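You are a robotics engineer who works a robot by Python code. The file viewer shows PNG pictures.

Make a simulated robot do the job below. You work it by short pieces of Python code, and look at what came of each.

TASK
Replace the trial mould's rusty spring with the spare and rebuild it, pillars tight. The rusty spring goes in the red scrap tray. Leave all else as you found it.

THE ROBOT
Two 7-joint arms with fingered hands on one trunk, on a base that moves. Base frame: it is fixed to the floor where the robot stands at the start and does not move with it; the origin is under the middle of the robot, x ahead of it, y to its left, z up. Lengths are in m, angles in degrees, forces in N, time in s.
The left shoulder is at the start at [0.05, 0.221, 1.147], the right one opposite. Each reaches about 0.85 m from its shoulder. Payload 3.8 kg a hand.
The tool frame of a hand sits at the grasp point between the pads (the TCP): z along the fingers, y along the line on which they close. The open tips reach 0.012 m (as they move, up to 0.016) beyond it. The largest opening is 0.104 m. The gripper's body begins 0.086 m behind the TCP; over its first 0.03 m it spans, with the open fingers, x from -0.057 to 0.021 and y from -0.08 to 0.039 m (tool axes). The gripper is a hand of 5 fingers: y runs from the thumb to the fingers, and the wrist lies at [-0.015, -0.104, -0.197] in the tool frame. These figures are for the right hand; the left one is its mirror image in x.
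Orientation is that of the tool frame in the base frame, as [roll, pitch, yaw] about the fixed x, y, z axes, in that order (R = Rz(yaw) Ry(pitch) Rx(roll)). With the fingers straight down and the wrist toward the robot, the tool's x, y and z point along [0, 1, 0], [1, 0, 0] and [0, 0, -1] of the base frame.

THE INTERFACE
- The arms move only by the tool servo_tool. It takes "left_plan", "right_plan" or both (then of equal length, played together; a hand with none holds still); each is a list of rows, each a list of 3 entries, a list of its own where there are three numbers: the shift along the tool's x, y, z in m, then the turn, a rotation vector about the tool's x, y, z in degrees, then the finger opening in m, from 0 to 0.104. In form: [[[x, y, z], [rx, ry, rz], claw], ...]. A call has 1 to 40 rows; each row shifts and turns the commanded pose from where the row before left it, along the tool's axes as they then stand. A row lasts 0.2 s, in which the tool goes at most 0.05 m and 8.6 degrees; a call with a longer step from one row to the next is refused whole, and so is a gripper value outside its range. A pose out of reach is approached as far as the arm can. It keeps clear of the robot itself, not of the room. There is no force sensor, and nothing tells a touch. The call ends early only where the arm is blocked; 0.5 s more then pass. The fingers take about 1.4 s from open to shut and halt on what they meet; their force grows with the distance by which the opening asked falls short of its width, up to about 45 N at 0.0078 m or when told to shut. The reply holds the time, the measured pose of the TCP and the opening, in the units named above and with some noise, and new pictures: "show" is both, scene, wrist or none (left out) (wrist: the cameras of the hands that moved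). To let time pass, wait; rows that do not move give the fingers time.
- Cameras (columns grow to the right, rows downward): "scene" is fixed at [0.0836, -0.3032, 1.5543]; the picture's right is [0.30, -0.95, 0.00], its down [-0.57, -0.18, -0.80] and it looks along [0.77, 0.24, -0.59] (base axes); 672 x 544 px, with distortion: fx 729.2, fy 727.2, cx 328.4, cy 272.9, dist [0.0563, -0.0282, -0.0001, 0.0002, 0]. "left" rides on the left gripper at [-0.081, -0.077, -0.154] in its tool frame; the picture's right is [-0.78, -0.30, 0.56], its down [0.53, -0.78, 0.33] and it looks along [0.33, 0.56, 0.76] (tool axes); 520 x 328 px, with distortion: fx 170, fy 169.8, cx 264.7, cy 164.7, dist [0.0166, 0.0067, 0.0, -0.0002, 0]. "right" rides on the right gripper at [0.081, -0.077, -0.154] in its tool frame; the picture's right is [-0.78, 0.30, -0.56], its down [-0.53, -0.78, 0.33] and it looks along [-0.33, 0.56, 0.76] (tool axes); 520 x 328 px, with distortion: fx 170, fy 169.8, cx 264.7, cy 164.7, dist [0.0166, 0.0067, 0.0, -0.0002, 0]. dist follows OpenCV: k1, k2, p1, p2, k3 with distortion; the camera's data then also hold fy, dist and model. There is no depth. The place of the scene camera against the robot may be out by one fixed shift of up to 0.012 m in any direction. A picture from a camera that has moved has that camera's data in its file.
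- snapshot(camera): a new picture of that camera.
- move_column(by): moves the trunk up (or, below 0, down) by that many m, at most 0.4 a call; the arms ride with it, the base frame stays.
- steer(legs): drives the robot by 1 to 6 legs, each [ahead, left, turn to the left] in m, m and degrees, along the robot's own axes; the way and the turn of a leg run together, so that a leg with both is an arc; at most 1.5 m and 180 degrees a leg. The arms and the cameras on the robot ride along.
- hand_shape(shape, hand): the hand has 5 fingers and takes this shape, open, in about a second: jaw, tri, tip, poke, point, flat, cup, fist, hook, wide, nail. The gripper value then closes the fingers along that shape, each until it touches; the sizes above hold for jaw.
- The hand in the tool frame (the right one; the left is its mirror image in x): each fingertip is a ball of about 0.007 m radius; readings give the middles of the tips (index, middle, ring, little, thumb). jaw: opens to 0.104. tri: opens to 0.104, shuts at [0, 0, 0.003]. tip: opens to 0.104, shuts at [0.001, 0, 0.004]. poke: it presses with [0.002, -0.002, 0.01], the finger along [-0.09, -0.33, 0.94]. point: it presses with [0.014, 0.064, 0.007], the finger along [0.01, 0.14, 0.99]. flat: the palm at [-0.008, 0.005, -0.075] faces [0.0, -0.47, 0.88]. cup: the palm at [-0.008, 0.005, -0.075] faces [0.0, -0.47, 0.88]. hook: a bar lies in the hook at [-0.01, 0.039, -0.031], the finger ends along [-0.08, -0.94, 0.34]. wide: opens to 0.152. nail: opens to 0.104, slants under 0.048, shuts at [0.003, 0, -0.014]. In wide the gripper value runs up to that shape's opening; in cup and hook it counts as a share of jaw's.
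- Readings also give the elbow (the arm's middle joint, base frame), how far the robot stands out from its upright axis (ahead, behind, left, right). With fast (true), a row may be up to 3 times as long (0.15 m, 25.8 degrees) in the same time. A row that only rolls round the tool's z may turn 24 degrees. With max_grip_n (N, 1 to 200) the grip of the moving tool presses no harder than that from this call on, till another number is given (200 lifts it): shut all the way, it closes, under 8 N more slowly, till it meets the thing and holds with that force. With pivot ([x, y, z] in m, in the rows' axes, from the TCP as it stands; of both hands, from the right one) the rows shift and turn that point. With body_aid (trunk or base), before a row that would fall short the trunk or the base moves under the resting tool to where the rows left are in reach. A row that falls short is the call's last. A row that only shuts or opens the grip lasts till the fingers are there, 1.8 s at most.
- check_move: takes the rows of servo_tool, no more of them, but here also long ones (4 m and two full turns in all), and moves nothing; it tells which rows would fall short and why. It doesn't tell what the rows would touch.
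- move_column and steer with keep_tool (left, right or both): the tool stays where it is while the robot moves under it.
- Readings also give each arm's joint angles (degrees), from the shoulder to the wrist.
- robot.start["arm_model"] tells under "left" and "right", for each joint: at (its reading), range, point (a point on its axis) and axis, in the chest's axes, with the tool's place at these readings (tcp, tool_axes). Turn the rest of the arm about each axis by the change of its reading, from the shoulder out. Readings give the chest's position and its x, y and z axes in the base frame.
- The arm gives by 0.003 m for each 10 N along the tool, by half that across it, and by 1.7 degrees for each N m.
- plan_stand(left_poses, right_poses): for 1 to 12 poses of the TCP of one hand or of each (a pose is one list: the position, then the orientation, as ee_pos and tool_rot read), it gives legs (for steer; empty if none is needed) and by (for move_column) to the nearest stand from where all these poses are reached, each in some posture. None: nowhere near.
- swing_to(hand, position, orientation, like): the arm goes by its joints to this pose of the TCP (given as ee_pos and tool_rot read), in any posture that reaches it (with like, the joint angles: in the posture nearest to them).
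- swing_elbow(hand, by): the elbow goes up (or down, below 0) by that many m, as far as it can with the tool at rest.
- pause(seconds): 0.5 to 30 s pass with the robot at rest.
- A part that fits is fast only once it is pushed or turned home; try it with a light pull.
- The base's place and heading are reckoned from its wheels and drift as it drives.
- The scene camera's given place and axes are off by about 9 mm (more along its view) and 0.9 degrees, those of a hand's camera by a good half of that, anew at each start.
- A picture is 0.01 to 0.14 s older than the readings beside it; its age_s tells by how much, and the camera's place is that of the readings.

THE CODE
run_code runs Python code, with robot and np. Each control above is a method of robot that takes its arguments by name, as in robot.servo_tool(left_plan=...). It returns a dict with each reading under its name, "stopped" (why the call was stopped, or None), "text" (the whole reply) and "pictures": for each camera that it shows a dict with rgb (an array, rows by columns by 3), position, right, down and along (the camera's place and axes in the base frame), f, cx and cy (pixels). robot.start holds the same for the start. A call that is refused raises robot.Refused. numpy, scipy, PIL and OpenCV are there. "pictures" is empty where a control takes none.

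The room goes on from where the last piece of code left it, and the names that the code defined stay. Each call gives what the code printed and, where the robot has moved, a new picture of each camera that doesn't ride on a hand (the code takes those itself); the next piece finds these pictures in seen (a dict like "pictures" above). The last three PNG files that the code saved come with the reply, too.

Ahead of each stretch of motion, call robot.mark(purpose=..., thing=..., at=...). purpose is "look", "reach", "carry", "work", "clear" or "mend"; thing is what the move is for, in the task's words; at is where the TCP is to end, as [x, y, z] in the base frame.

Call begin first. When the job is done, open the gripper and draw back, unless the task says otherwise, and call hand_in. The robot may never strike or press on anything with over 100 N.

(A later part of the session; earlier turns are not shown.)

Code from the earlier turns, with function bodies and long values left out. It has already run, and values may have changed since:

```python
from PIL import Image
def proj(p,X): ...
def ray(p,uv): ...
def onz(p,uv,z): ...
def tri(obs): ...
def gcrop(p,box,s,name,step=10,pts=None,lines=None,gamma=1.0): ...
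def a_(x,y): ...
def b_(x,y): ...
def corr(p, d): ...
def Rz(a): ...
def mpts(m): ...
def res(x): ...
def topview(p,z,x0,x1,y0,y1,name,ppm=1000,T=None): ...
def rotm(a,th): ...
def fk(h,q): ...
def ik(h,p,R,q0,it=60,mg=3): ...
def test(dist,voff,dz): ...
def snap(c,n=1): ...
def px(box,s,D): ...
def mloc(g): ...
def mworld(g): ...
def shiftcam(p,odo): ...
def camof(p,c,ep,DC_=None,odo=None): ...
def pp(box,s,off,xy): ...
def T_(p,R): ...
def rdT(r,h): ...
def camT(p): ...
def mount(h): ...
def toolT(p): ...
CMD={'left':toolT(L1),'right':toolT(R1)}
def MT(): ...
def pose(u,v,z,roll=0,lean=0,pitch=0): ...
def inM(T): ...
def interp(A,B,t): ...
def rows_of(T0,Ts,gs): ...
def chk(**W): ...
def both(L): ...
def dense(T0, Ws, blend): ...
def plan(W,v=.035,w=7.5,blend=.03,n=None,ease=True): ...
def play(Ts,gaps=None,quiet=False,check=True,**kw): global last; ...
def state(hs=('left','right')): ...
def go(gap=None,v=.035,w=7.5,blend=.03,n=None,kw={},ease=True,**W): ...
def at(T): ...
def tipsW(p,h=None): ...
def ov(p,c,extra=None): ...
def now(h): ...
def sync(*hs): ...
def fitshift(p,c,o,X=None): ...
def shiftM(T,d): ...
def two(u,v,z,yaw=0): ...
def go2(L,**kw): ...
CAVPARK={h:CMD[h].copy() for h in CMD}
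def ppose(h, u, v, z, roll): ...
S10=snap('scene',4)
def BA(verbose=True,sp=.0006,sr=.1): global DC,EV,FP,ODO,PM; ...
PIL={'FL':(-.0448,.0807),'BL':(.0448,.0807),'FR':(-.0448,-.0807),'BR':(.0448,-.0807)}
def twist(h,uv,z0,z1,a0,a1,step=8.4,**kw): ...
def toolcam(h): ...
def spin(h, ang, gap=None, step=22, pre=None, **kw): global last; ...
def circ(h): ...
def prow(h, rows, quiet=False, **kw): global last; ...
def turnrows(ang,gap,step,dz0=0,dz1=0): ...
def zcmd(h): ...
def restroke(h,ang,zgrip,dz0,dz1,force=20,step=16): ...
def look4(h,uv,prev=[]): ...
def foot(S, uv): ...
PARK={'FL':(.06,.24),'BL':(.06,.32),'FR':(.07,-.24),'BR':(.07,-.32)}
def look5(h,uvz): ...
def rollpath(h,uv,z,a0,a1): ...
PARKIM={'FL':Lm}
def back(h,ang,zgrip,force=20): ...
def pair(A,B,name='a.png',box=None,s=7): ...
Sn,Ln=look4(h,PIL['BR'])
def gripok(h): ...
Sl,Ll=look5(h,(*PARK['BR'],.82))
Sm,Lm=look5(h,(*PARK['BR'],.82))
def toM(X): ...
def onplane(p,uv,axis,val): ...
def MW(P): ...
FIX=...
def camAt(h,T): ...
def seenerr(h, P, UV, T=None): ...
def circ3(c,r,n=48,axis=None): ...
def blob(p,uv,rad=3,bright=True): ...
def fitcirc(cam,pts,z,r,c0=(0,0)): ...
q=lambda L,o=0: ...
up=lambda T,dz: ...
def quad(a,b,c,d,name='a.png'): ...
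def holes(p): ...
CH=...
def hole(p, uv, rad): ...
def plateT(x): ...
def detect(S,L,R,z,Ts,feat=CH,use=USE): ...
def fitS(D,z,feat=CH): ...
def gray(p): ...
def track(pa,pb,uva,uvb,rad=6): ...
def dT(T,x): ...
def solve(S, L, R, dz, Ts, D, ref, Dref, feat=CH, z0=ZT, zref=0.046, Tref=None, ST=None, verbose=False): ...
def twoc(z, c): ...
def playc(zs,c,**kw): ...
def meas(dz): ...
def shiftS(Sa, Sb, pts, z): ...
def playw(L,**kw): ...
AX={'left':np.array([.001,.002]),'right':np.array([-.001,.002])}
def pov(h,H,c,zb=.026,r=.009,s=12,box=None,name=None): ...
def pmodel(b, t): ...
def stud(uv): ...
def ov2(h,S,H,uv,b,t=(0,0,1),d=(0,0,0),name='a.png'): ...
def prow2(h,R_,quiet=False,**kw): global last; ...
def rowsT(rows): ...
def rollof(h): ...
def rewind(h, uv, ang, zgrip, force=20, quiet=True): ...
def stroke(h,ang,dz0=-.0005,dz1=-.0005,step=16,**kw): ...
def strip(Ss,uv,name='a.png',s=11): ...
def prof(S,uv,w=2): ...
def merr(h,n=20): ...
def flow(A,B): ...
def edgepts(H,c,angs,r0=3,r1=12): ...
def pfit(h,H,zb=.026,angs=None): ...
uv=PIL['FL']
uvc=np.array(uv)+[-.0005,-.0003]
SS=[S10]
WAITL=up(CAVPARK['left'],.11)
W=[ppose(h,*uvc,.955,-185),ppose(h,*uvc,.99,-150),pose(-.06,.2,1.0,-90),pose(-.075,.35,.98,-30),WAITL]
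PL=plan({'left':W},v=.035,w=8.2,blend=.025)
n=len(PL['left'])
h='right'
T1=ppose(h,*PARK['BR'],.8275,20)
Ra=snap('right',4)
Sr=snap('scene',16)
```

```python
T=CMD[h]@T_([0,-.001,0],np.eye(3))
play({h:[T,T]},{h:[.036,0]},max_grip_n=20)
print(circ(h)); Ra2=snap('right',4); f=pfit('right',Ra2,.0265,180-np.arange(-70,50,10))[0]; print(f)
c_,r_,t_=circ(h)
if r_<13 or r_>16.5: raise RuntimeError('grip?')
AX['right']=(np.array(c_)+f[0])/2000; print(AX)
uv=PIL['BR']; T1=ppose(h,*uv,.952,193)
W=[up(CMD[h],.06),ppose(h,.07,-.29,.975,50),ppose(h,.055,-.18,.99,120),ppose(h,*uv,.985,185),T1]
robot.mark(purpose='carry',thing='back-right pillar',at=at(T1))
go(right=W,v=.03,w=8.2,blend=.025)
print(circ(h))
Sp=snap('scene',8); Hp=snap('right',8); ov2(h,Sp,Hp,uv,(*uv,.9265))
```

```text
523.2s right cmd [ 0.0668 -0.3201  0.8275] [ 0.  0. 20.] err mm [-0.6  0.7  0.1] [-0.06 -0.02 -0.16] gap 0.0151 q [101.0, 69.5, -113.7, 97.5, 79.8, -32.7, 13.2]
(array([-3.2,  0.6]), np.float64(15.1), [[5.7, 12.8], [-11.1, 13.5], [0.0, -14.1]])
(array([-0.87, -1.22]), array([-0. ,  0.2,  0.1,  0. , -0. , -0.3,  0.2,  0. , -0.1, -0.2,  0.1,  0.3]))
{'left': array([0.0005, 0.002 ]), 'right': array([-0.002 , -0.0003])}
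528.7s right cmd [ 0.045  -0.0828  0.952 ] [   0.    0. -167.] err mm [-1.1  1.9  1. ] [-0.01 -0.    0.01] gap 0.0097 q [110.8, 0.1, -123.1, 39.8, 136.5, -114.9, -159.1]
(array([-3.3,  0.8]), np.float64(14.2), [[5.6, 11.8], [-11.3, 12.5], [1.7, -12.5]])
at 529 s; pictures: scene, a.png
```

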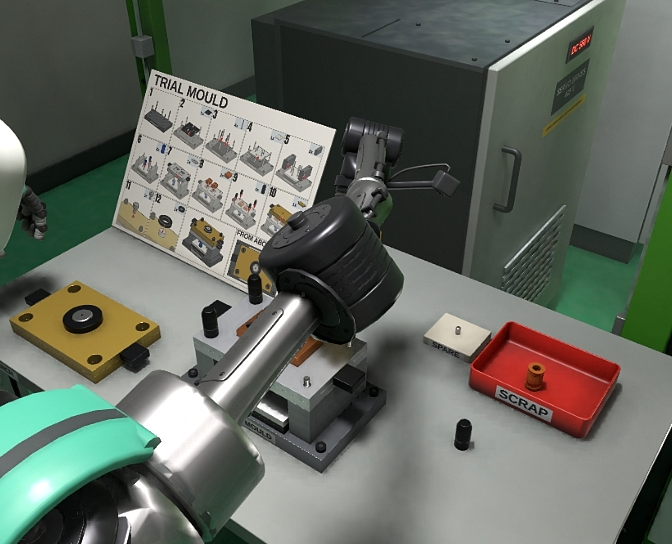

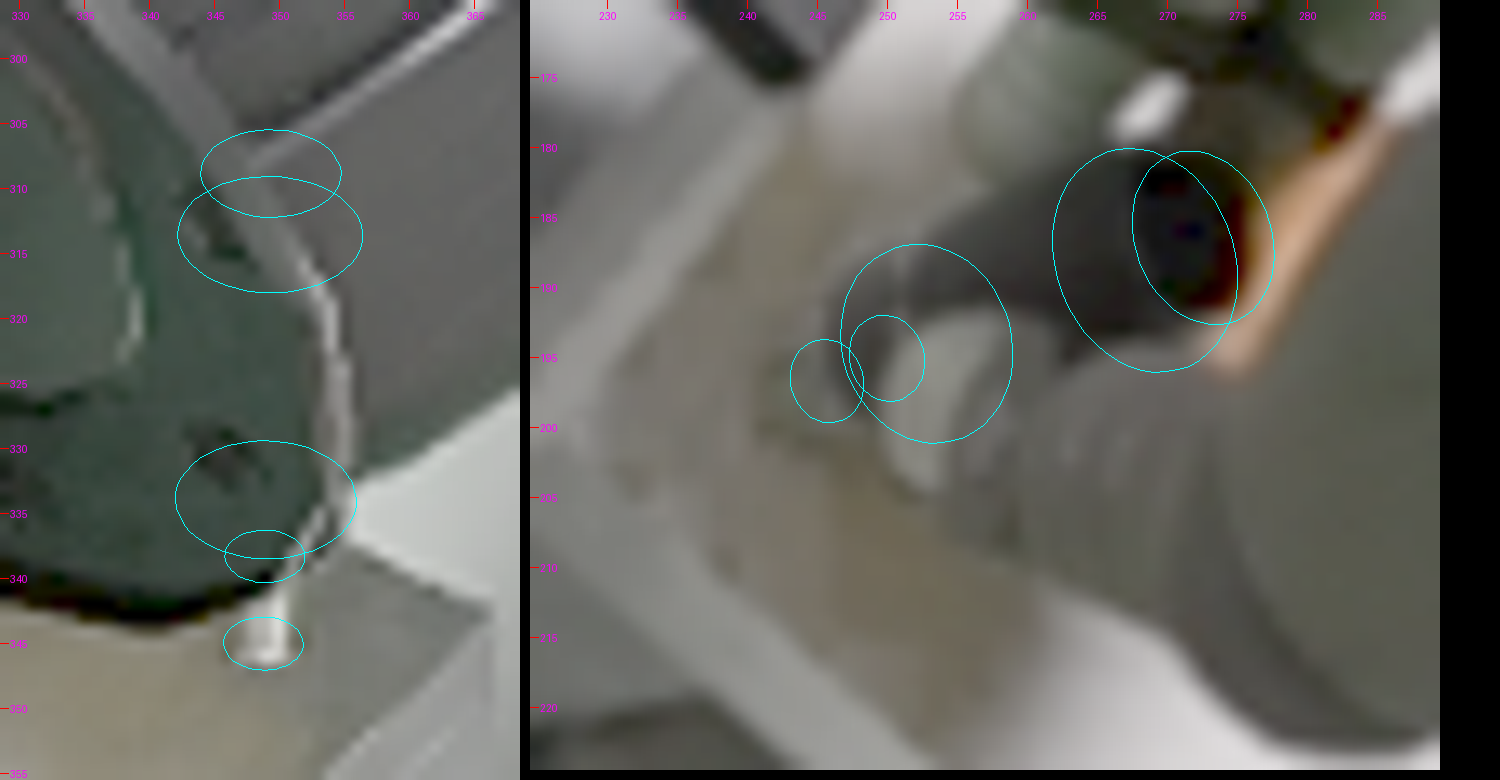

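```python
Hp=snap('right',12)
ch=camAt(h,CMD[h])
print(CH if 'CH' in globals() else None)
hw,hl=.0625,.0985
L=[proj(ch,MW(x)) for k in ('FR','BR') for x in stud(PIL[k])]+[proj(ch,MW(circ3(p,.002))) for p in FIX[:6]]
gcrop(Hp,(200,130,370,290),8,'a.png',gamma=.6,lines=L)
# same view at the time this pillar came off
gcrop(Ln,(200,130,370,290),8,'b.png',gamma=.6)
print(inM(toolT(Ln)),inM(toolT(Lm)),inM(toolT(Ll)))
```

```text
{'FL': (-0.0448, 0.0807, 0), 'BL': (0.0448, 0.0807, 0), 'FR': (-0.0448, -0.0807, 0), 'BR': (0.0448, -0.0807, 0), 'F': (-0.044, 0, 0), 'B': (0.044, 0, 0), 'eFL': (-0.015, 0.032, 0.0115), 'eBL': (0.015, 0.032, 0.0115), 'eFR': (-0.015, -0.032, 0.0115), 'eBR': (0.015, -0.032, 0.0115)}
[   0.0467   -0.08      0.9346    0.1311    0.0581 -105.2067] [ 0.067  -0.3209  0.826   0.0187  0.0375 19.64  ] [ 0.0655 -0.3195  0.8266  0.086   0.0061 19.6412]
at 529 s; pictures: a.png, b.png
```

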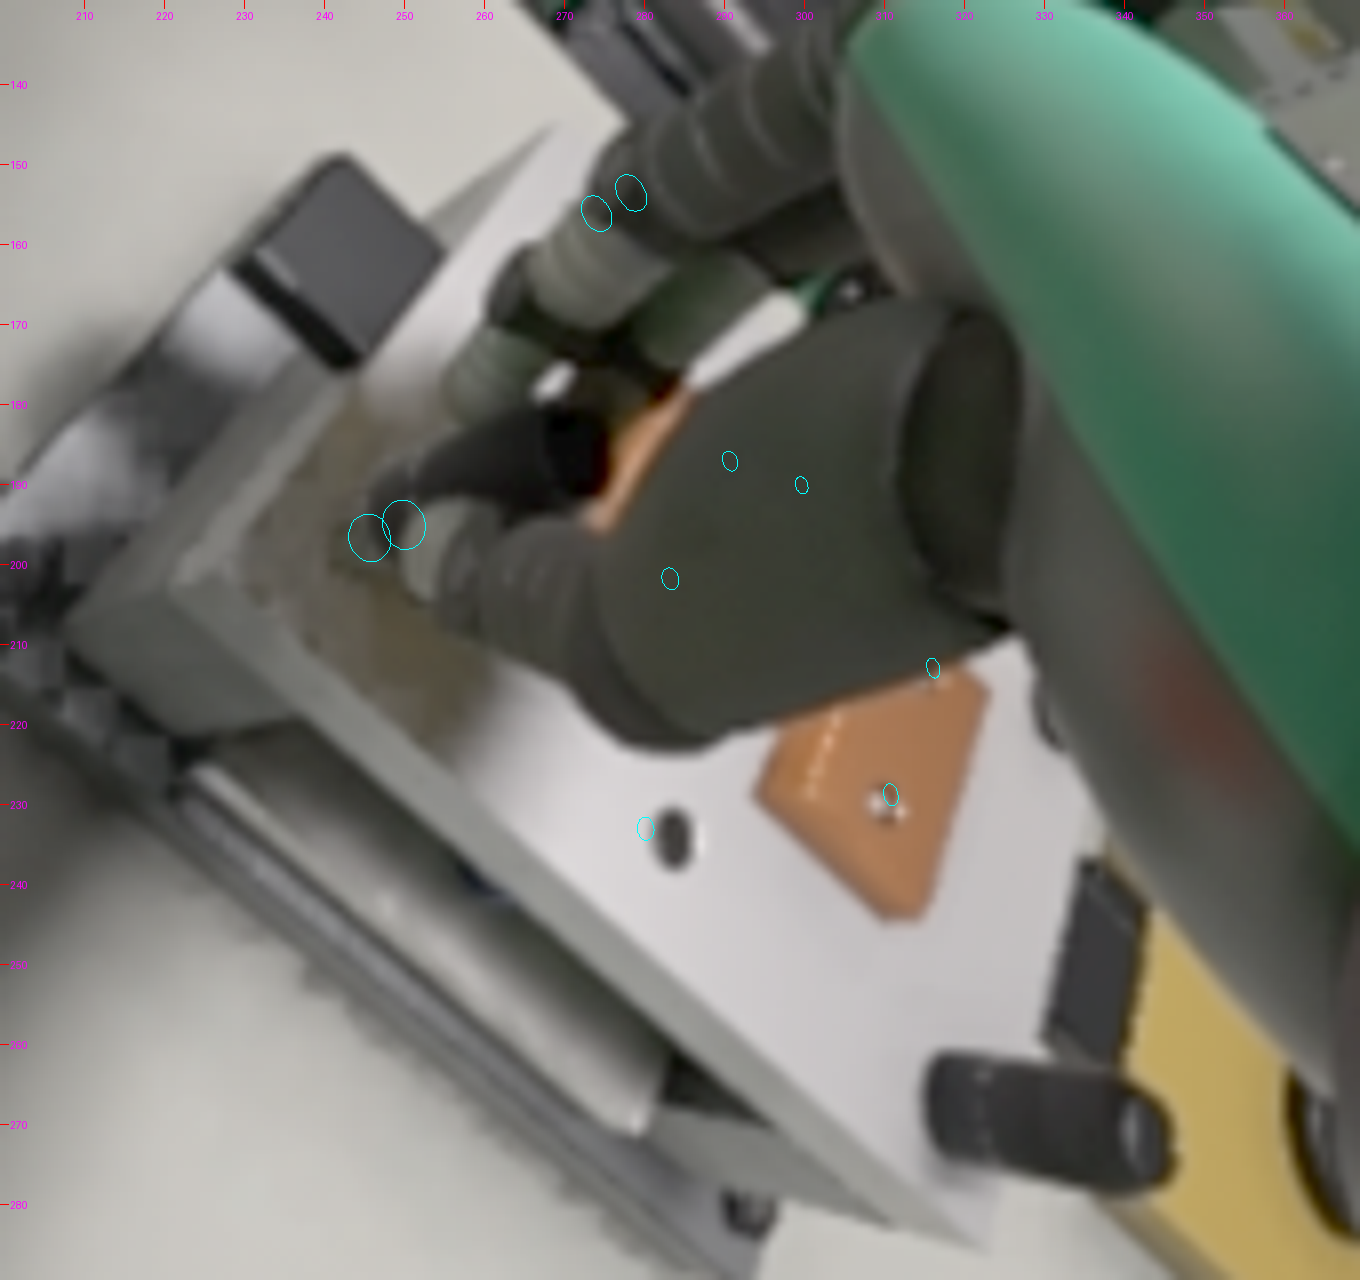

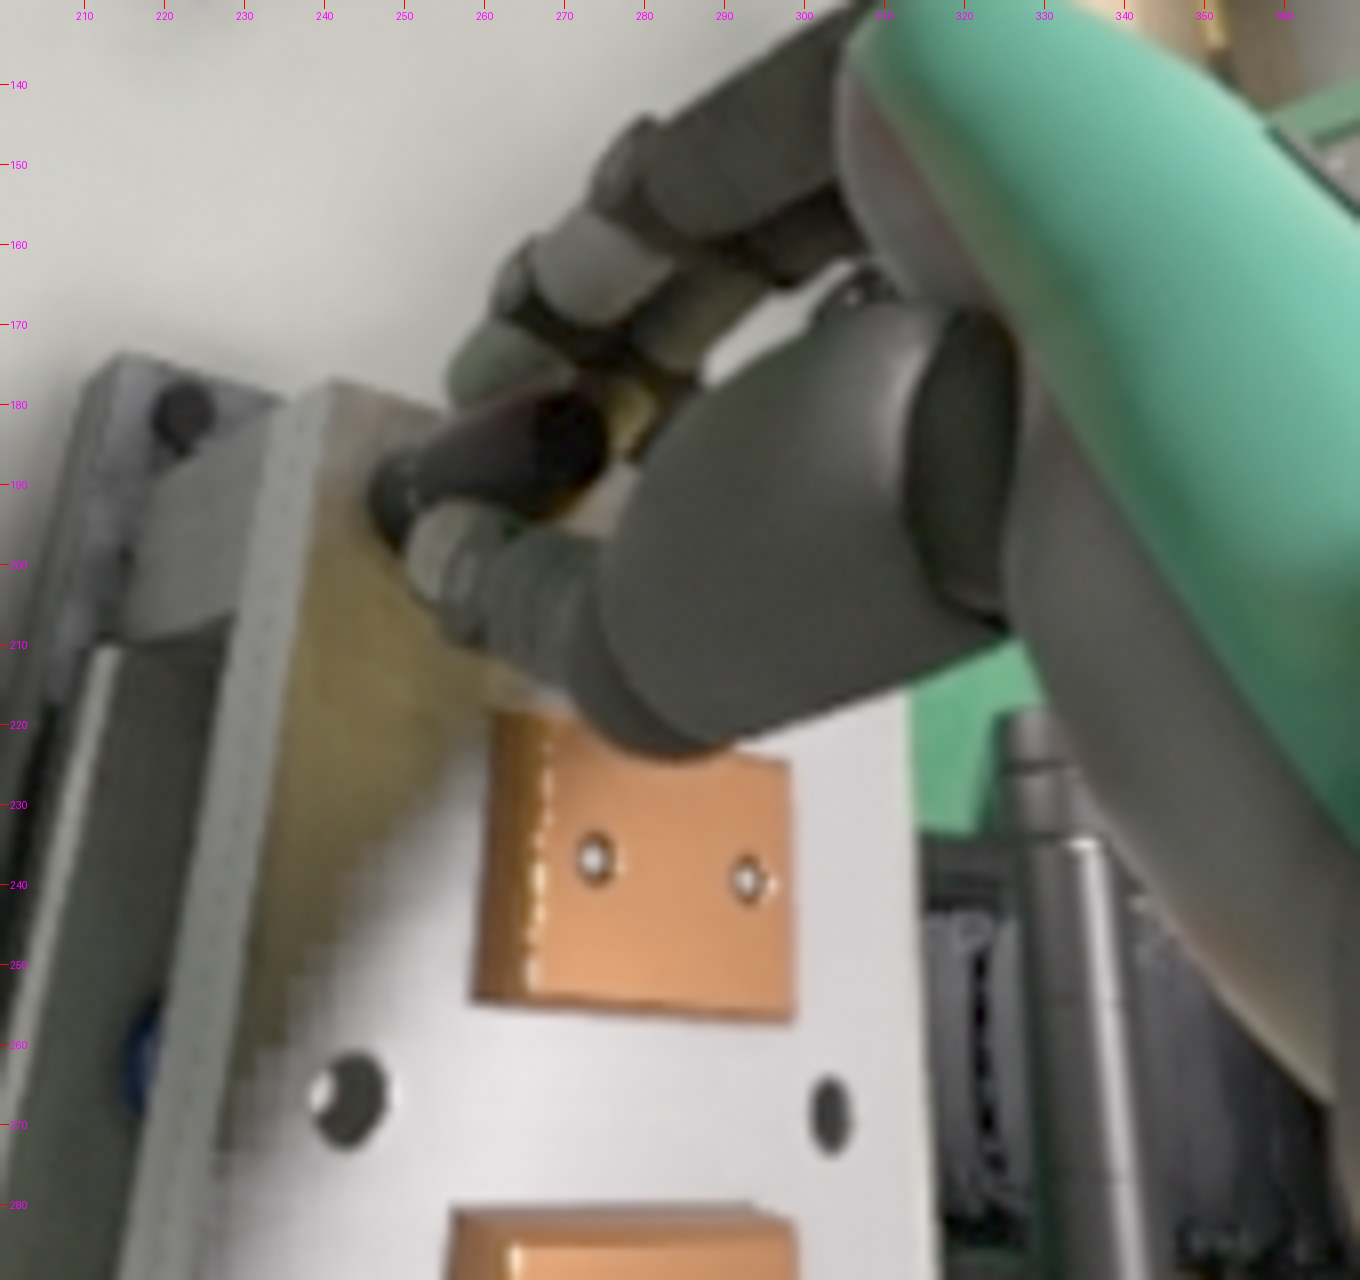

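```python
P=np.array([[.044,0,.9074],[.015,.032,.9189],[.0448,.0807,.949]])
print(proj(ch,MW(P)))
UV=[(283.7,234.3),(310.6,230.3),(342.4,271.2)]
print(seenerr(h,P,UV))
print(toM(onz(ch,(226.3,202.5),.9074)), toM(onz(ch,(268.5,144.5),.9074)),toM(onz(ch,(323,285.5),.9074)))
cn=camof(Ln,'R',1); print(toM(onz(cn,(241.3,177.2),.9074)), proj(cn,MW([[.044,0,.9074],[-.044,0,.9074],[.015,-.032,.9189],[-.015,-.032,.9189]])))
im=Image.new('RGB',(1450,1210))
im.paste(pov('right',Hp,(-.0015,.001),zb=.0265),(0,0)); im.paste(pov('right',Ln,(-.001,.002)),(730,0)); im.paste(pov('right',Ra2,(-.0015,.001),zb=.0265),(0,610))
im.paste(gcrop({'rgb':np.clip((Hp['f32']-15)*3,0,255).astype(np.uint8)},(230,175,290,225),12,None,step=5),(730,610)); im.save('a.png')
```

```text
[[285.6318 232.9264]
 [311.566  228.8234]
 [345.5176 270.0479]]
(array([-0.9, -2.2,  5.2]), np.float64(0.44))
[ 0.0684 -0.097   0.9074] [-0.0541 -0.1005  0.9074] [0.0649 0.0951 0.9074]
[ 0.0634 -0.097   0.9074] [[244.3995 266.9865]
 [303.9163 268.8395]
 [274.4388 237.0192]
 [293.459  239.6471]]
at 529 s; pictures: a.png
```

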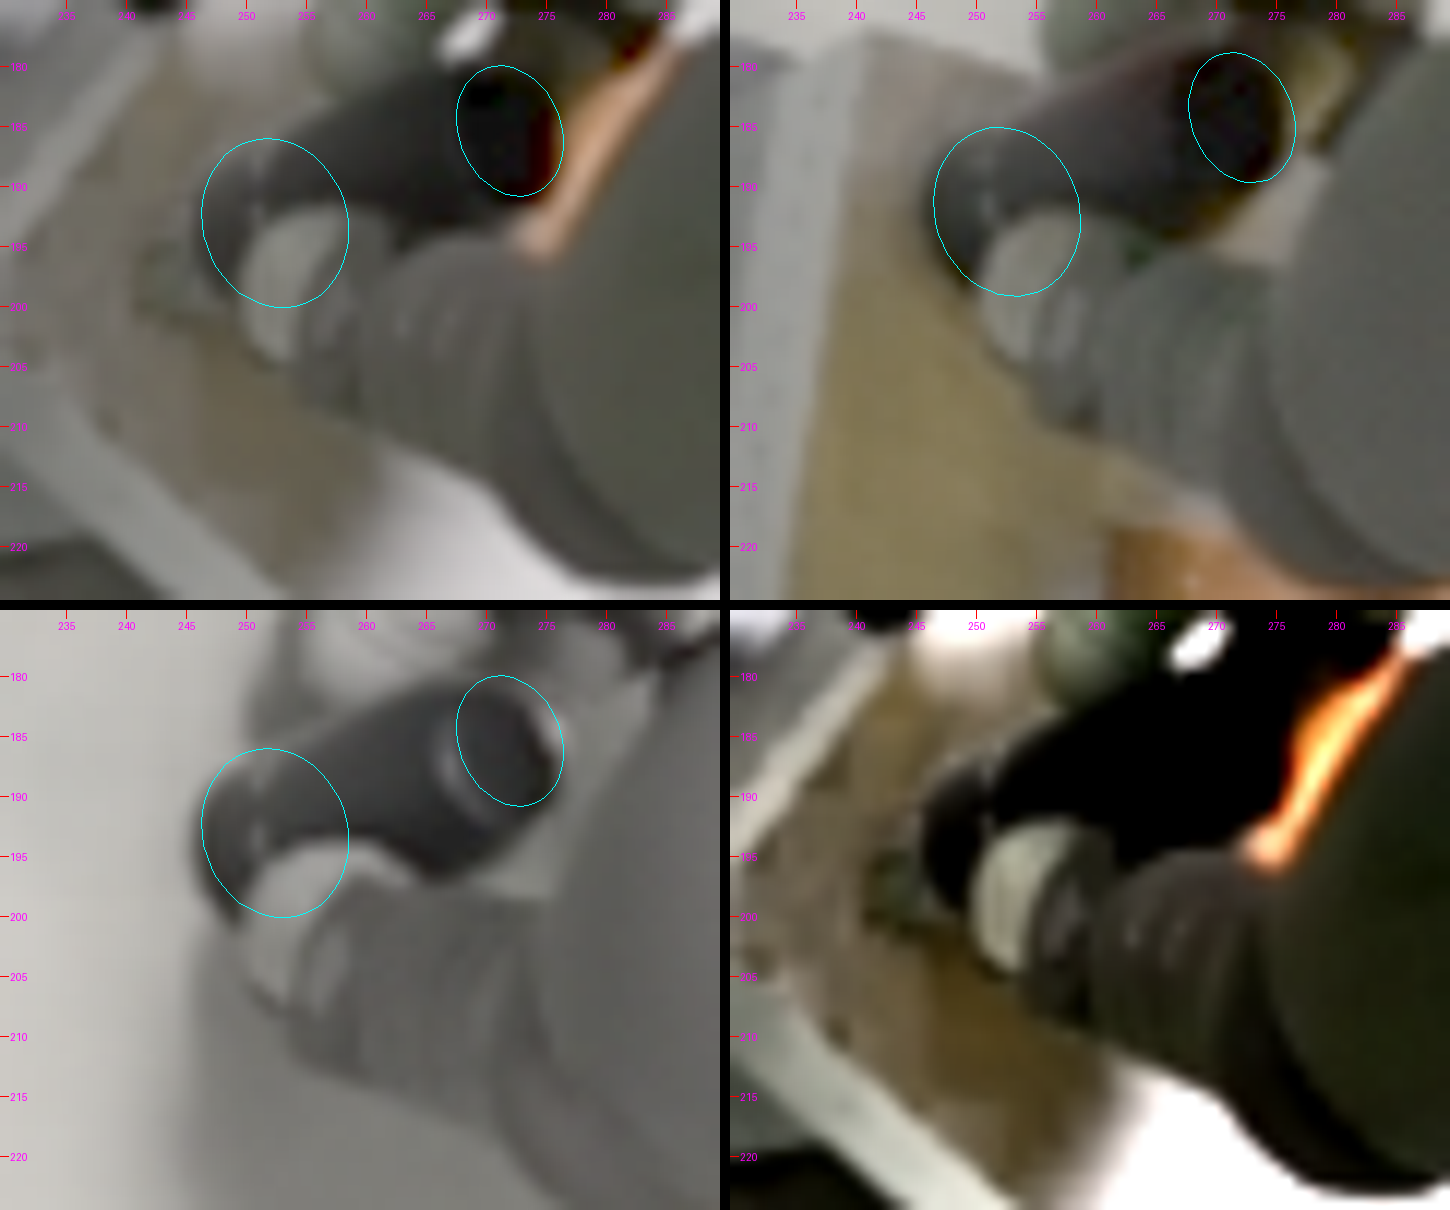

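```python
AX['right']=np.array([-.0015,.001]); uvc=np.array(uv)+[.0015,.0003]
play({h:[ppose(h,*uvc,z,193) for z in (.951,.9485)]})
Hp=snap('right',12); ch=camAt(h,CMD[h]); Sp=snap('scene',8)
print(proj(ch,MW(P)),proj(ch,MW([[*uv,.9074],[*uv,.919]])),proj(toolcam(h),[[-.0015,.001,.0265]]))
im=Image.new('RGB',(1450,1310))
im.paste(gcrop({'rgb':np.clip((Hp['f32']-15)*3,0,255).astype(np.uint8)},(230,175,290,225),12,None,step=5,lines=[proj(ch,MW(x)) for x in stud(uv)]),(0,0))
im.paste(gcrop({'rgb':np.clip((Hp['f32']-15)*3,0,255).astype(np.uint8)},(230,175,290,225),12,None,step=5),(730,0))
im.paste(gcrop(Hp,(260,215,355,285),10,None,step=5,pts=proj(ch,MW(P)),gamma=.7),(0,610)); im.save('a.png')
```

```text
529.5s right cmd [ 0.0476 -0.0816  0.9485] [   0.    0. -167.] err mm [-1.8  1.5  2.4] [-0.13 -0.08 -0.13] gap 0.0097 q [109.5, -1.3, -123.1, 36.5, 135.9, -115.7, -160.2]
[[287.4131 230.7567]
 [313.3653 226.7686]
 [347.7567 267.9174]] [[247.4393 194.191 ]
 [251.8103 192.4446]] [[252.5696 192.9997]]
at 529 s; pictures: scene, a.png
```

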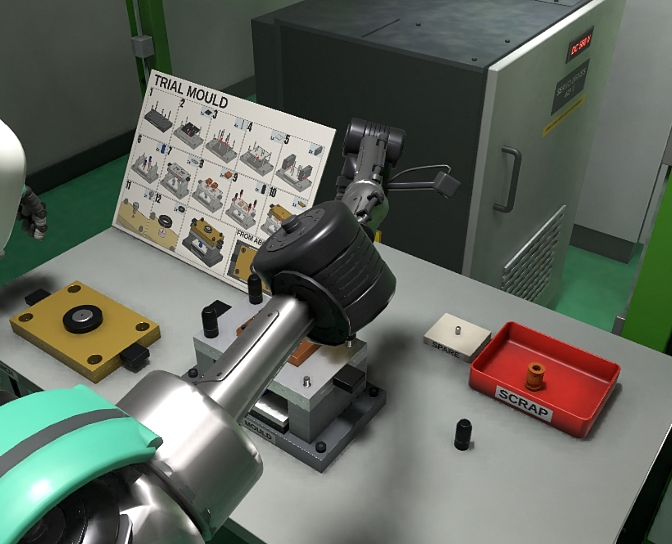

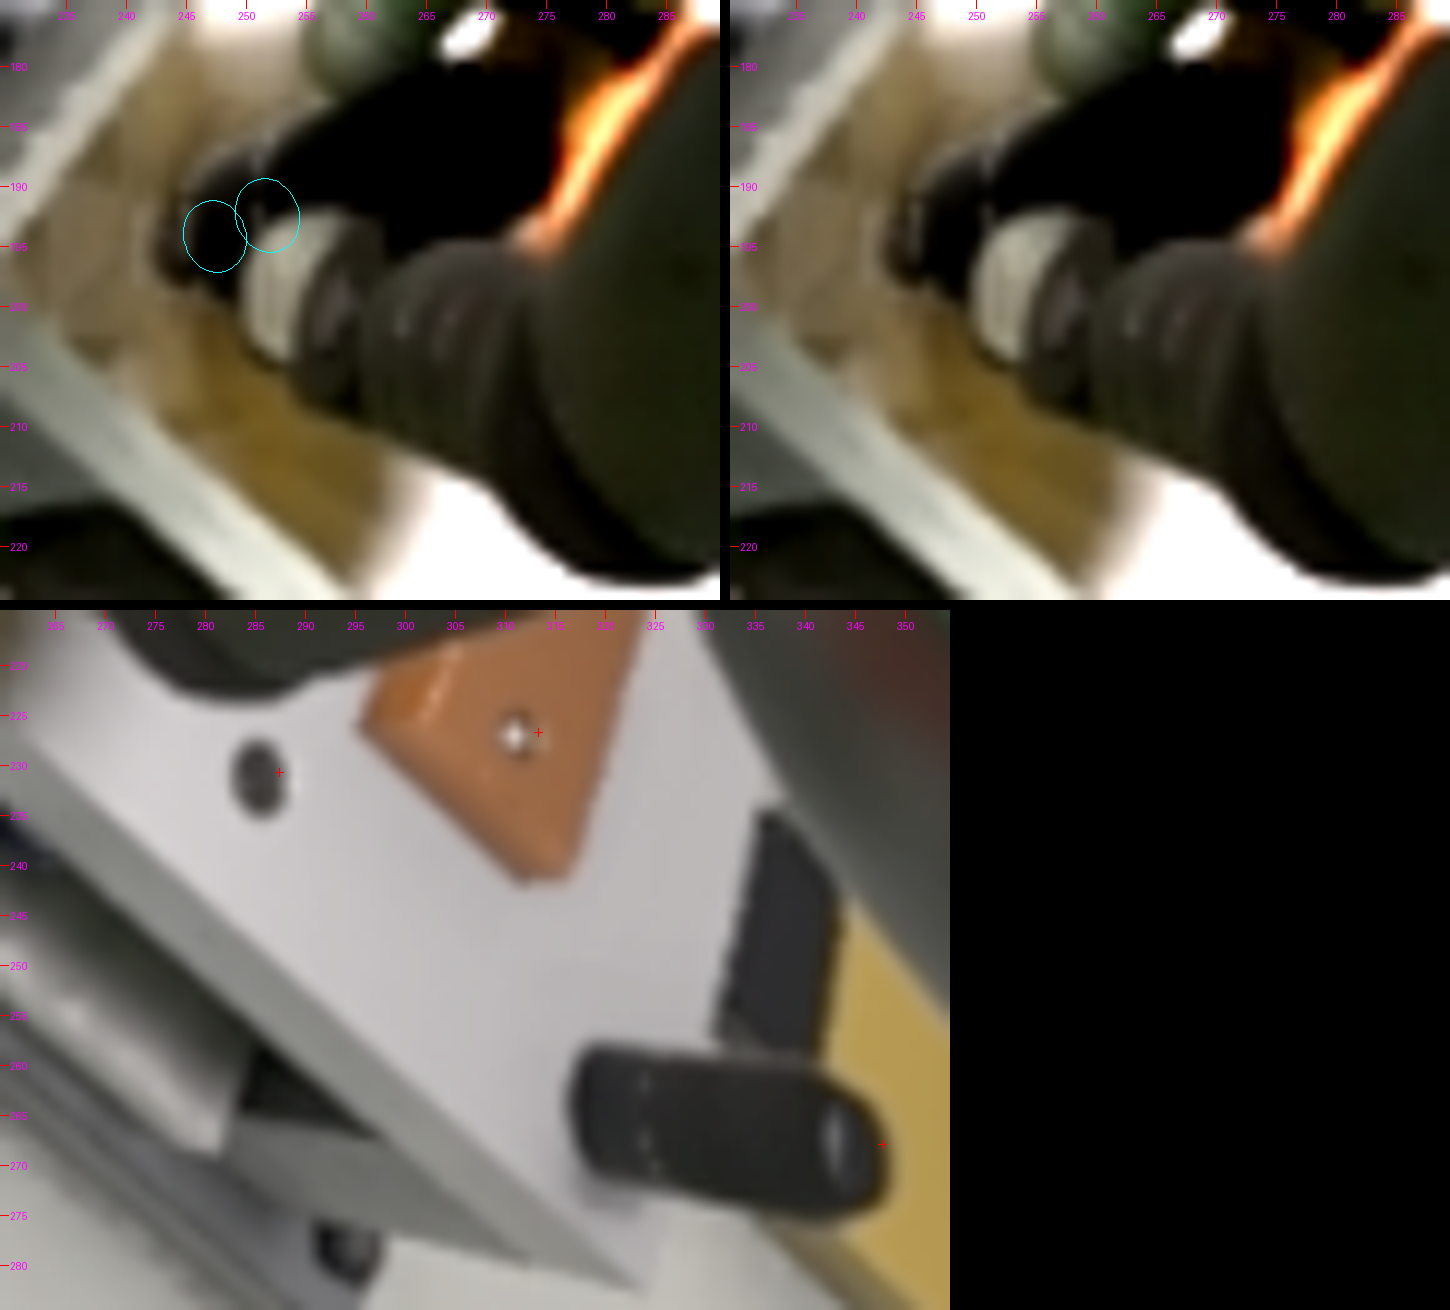

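```python
uvc=np.array(uv)+[.0012,.0003]; Hprev=Hp
play({h:[ppose(h,*uvc,z,193) for z in (.946,.943,.9400)]}); print(circ(h))
Hp=snap('right',12); ch=camAt(h,CMD[h]); Sp=snap('scene',8)
def view3(H):
    im=Image.new('RGB',(1450,1310))
    im.paste(gcrop(Hprev,(230,175,290,225),12,None,step=5,gamma=.5),(0,0))
    im.paste(gcrop(H,(230,175,290,225),12,None,step=5,gamma=.5),(730,0))
    im.paste(gcrop(H,(260,215,355,285),10,None,step=5,pts=proj(camAt(h,CMD[h]),MW(P)),gamma=.7),(0,610))
    c=proj(camof(Sp,'S',0),MW([[*uv,.92]]))[0].astype(int); im.paste(gcrop(Sp,(c[0]-20,c[1]-25,c[0]+20,c[1]+25),12,None,step=5,gamma=.5),(960,610)); im.save('a.png')
view3(Hp); print(proj(ch,MW(P)))
```

```text
530.3s right cmd [ 0.0473 -0.0816  0.94  ] [   0.    0. -167.] err mm [-0.8  0.3  1.5] [ 0.08 -0.14 -0.17] gap 0.0103 q [108.5, -1.5, -123.1, 36.2, 135.2, -115.2, -160.3]
(array([-1.1,  1.2]), np.float64(13.9), [[7.0, 12.5], [-9.1, 12.6], [1.7, -12.5]])
[[291.3647 230.7694]
 [317.7632 226.685 ]
 [353.8905 269.1175]]
at 530 s; pictures: scene, a.png
```

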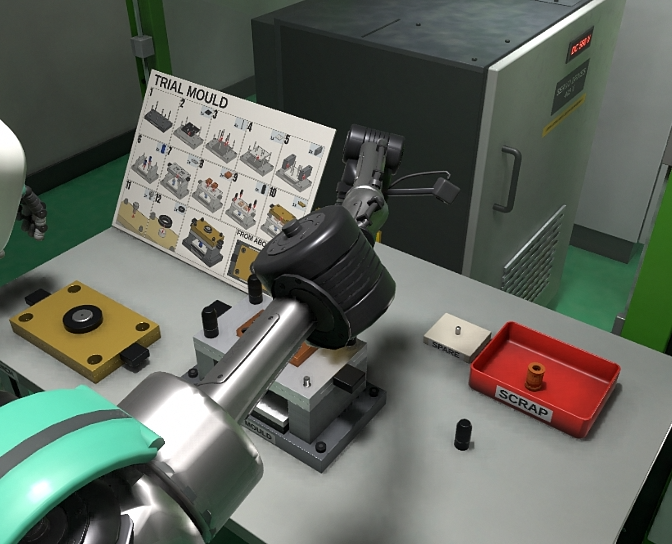

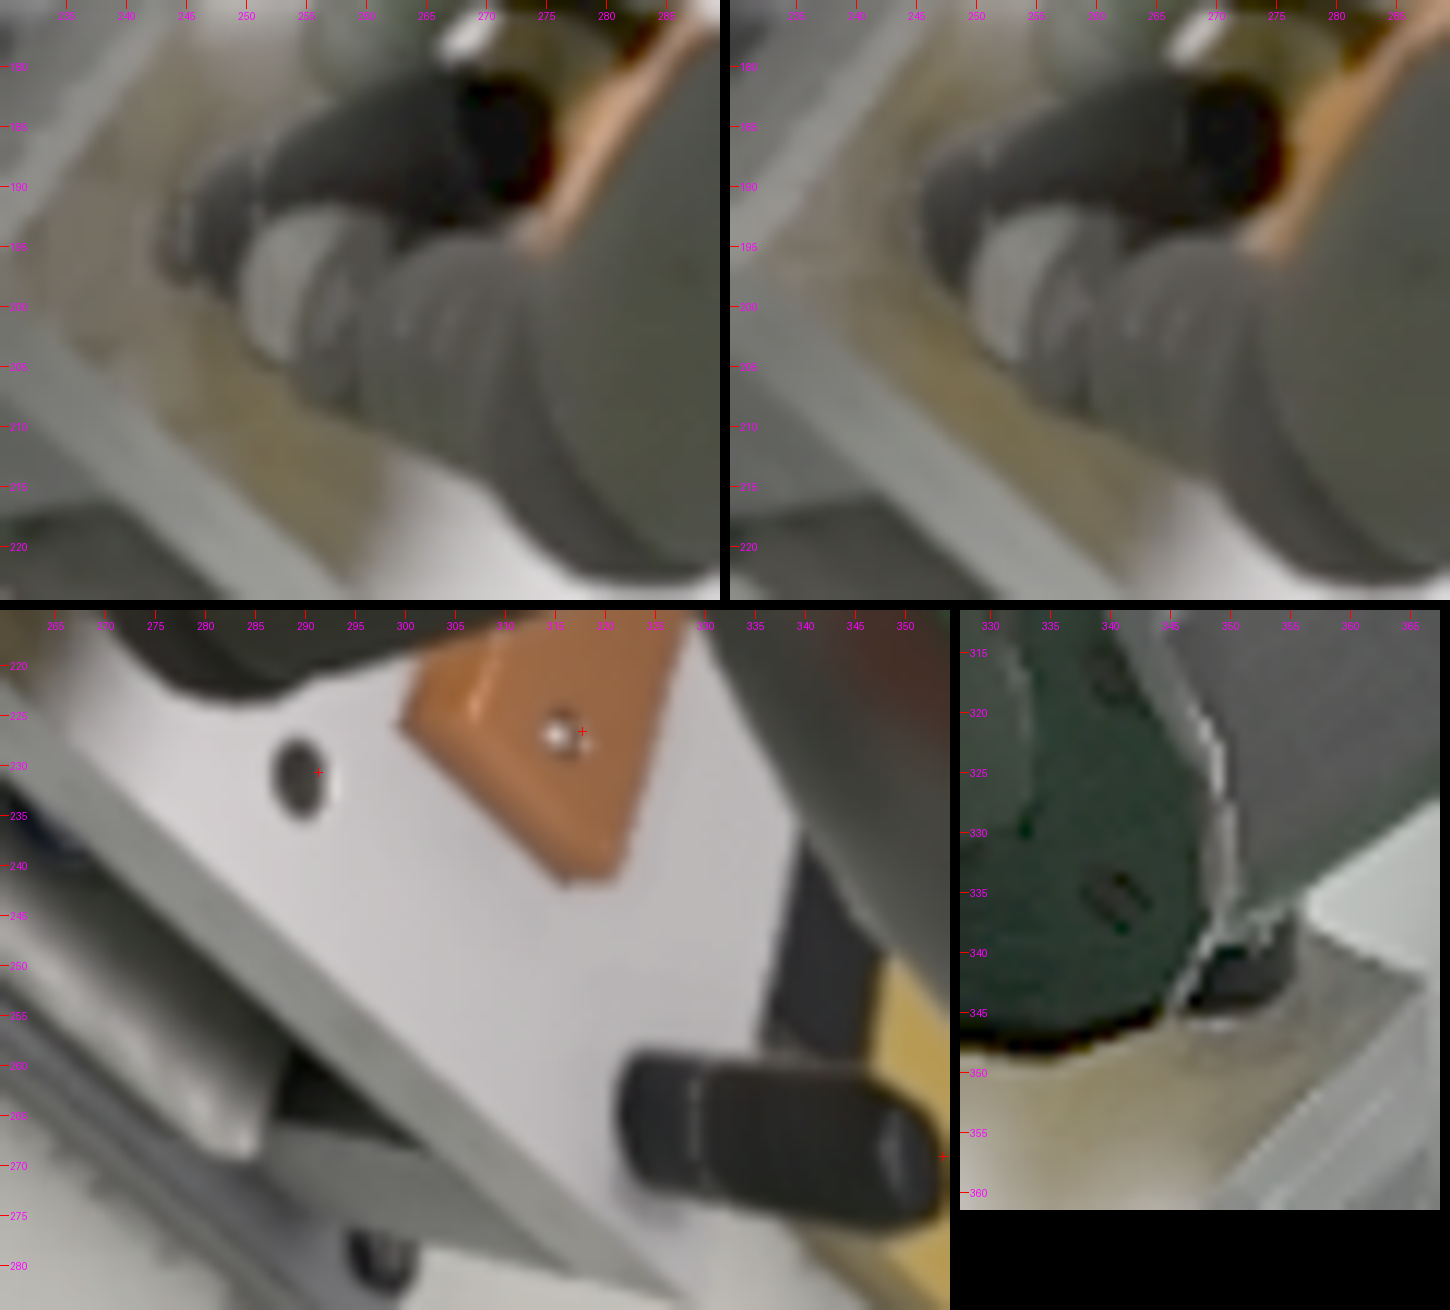

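```python
robot.mark(purpose='work',thing='back-right pillar',at=at(ppose(h,*uvc,.935,-102)))
prow(h,[(-.0022,0,0),(-.002,0,0)]+turnrows(-295,0,16,0,-.001),max_grip_n=20)
print(circ(h))
Sp=snap('scene',8); Hp=snap('right',8); ov2(h,Sp,Hp,uv,(*uv,.9115)); print(foot(Sp,uv),foot(S10,uv))
```

```text
535.1s right cmd [ 0.0477 -0.0797  0.9348] [   0.    0. -102.] err mm [-0.9 -0.9  3.8] [ 0.36  0.1  -0.09] gap 0.0114 q [115.4, 4.1, -119.3, 67.9, 102.9, -106.1, 156.4]
(array([-1.9,  1.2]), np.float64(14.4), [[7.0, 12.5], [-10.1, 13.0], [1.0, -12.9]])
347.68 349.9
at 535 s; pictures: scene, a.png
```

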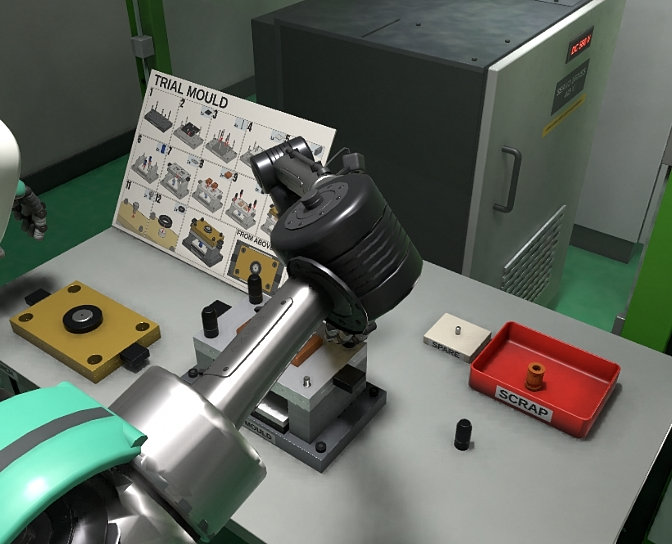

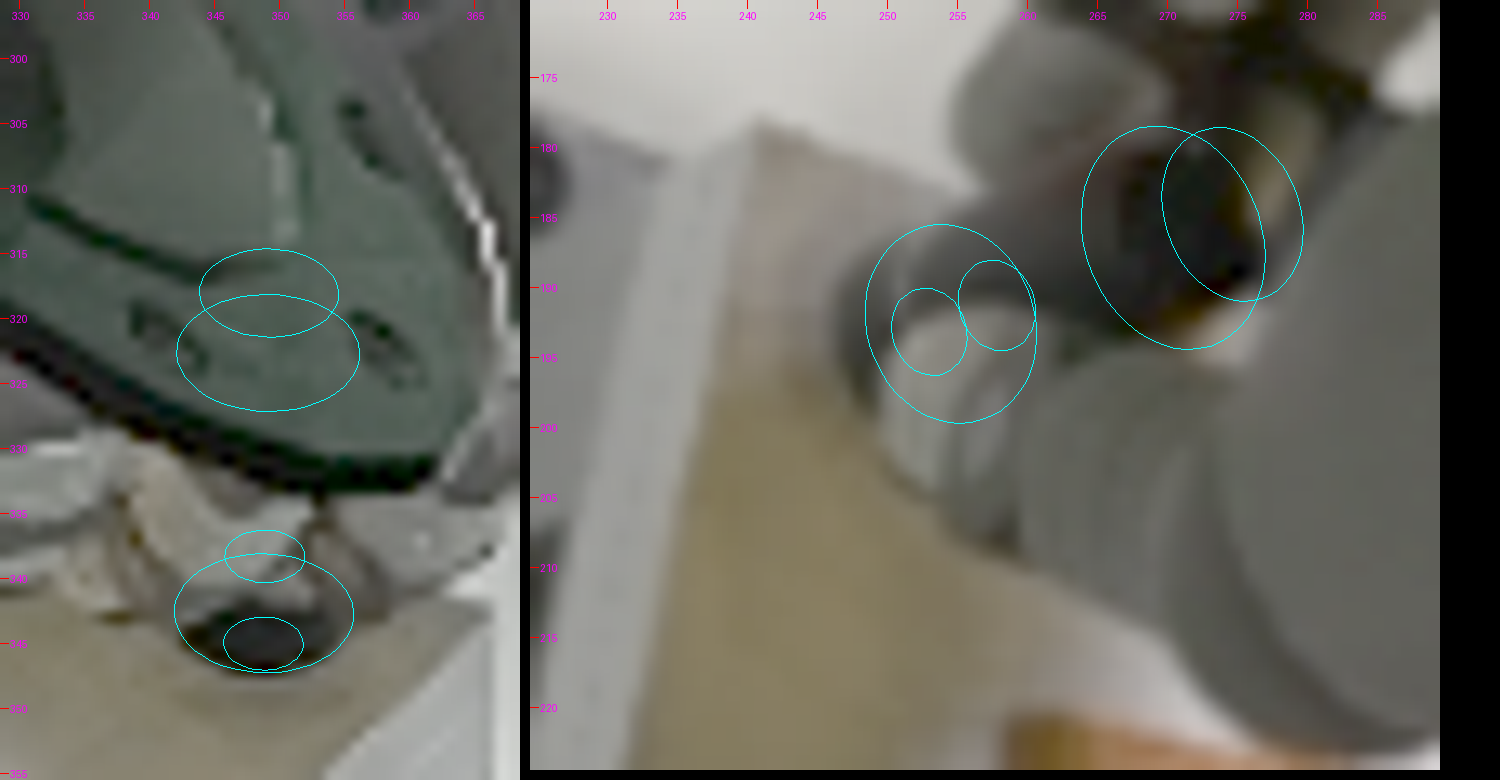

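```python
AX['right']=np.array([-.0008,.0018]); uvc=np.array(uv)+[.0005,0]; SS=[S10]
for zg,F in [(.9365,20),(.9355,20),(.9345,20),(.9335,24)]:
    rewind(h,uvc,295,zg,force=F); c_,r_,t_=circ(h)
    if r_<13 or r_>16.5 or abs(c_[0])>5: raise RuntimeError('grip?')
    stroke(h,-295,dz0=-.0004,dz1=-.0004); SS.append(snap('scene',8))
strip(SS,uv,s=10)
```

```text
grip (array([-1.4,  1.7]), np.float64(14.8), [[5.6, 14.8], [-11.3, 12.7], [-0.1, -13.0]])
546.2s right cmd [ 0.0465 -0.0791  0.9357] [   0.    0. -102.] err mm [-0.6  1.9  1.3] [ 0.17  0.06 -0.24] gap 0.0118 q [114.6, 4.2, -118.3, 67.9, 102.3, -106.9, 156.9]
  end  (array([-0. ,  2.2]), np.float64(14.6), [[7.3, 14.9], [-11.8, 10.9], [0.8, -12.4]])
  grip (array([0.8, 1.9]), np.float64(15.0), [[6.3, 15.8], [-11.4, 10.6], [0.0, -13.1]])
557.5s right cmd [ 0.0465 -0.0791  0.9347] [   0.    0. -102.] err mm [-1.   0.5  1.6] [ 0.18  0.03 -0.44] gap 0.0122 q [116.5, 3.4, -120.8, 68.1, 105.0, -105.5, 156.9]
  end  (array([0.2, 3. ]), np.float64(14.3), [[6.3, 16.0], [-11.8, 10.8], [2.3, -11.2]])
  grip (array([0.4, 1.5]), np.float64(15.1), [[6.4, 15.4], [-11.3, 11.1], [0.4, -13.6]])
568.8s right cmd [ 0.0465 -0.0791  0.9337] [   0.    0. -102.] err mm [-1.6  1.1  1.4] [ 0.17 -0.04 -0.39] gap 0.0092 q [114.4, 4.4, -117.8, 68.0, 101.9, -107.3, 157.4]
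  end  (array([0.6, 2.6]), np.float64(14.6), [[6.9, 15.8], [-11.3, 11.1], [1.5, -12.0]])
  grip (array([-1. ,  3.4]), np.float64(15.4), [[7.3, 16.3], [-11.3, 14.8], [0.0, -12.0]])
579.7s right cmd [ 0.0465 -0.0791  0.9327] [   0.    0. -102.] err mm [0.  2.1 1. ] [ 0.1  -0.02 -0.71] gap 0.0113 q [114.2, 3.8, -118.4, 67.2, 102.3, -106.8, 157.1]
  end  (array([-0.2,  4.5]), np.float64(14.0), [[7.3, 16.3], [-11.6, 12.5], [1.2, -9.4]])
[np.float32(349.9), np.float32(348.61), np.float32(349.2), np.float32(349.58), np.float32(350.16)]
at 580 s; pictures: scene, a.png
```

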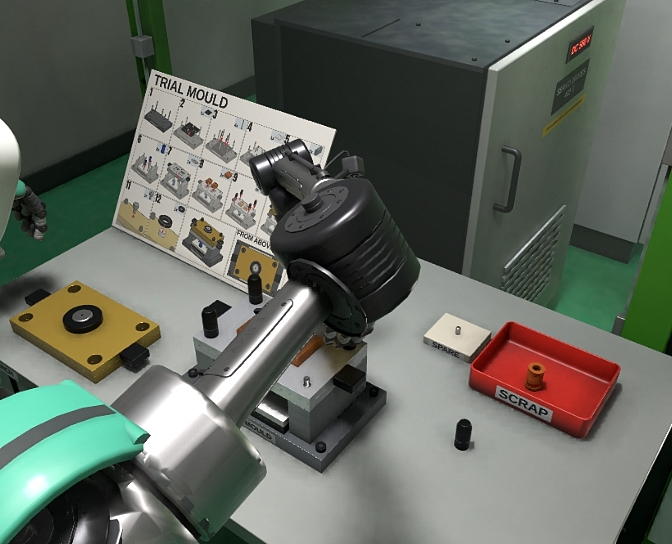

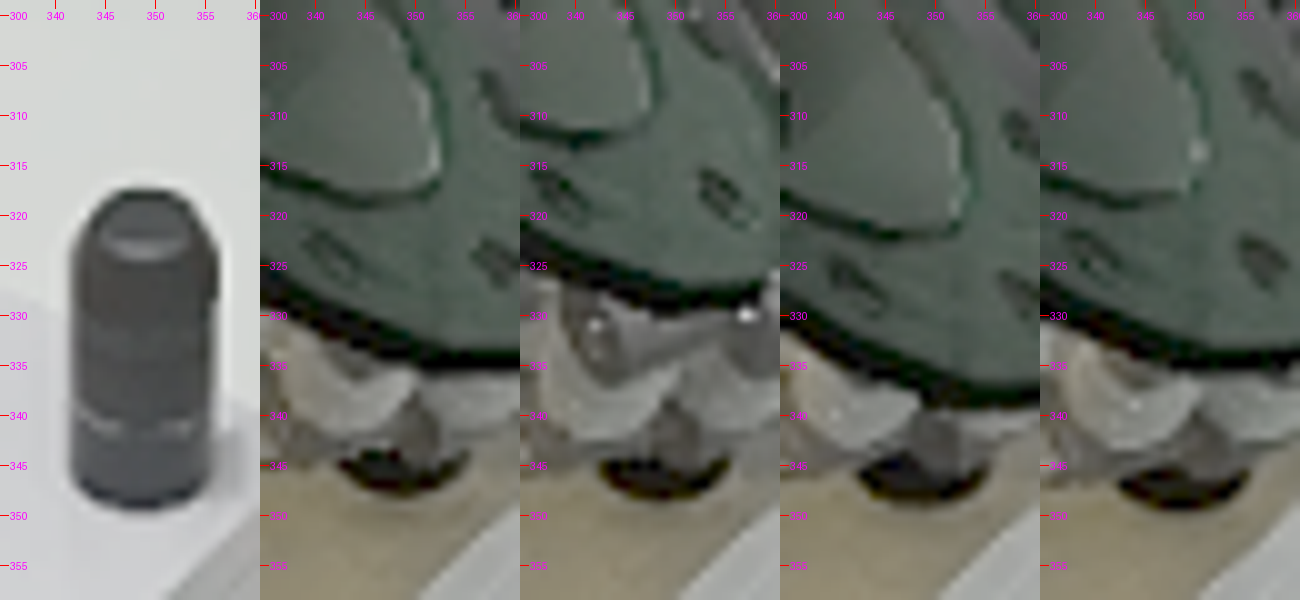

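```python
rewind(h,uvc,125,.9330,force=28)
prow(h,[(0,-8,0)]*13); print(circ(h))
Sp,Hp=look4(h,uv); print(foot(Sp,uv))
```

```text
grip (array([-3.2,  1.1]), np.float64(14.6), [[6.5, 11.9], [-12.2, 12.5], [0.6, -13.0]])
587.7s right cmd [ 0.0458 -0.0788  0.933 ] [  0.   0. -81.] err mm [ 4.1 -1.7  0.1] [ 0.41 -0.42 -0.29] gap 0.0093 q [116.4, 9.6, -116.4, 80.6, 90.6, -101.8, 145.2]
(array([-4.9, -1.3]), np.float64(15.1), [[7.7, 7.0], [-11.3, 12.3], [10.2, -0.6]])
350.14
at 588 s; pictures: scene, a.png
```

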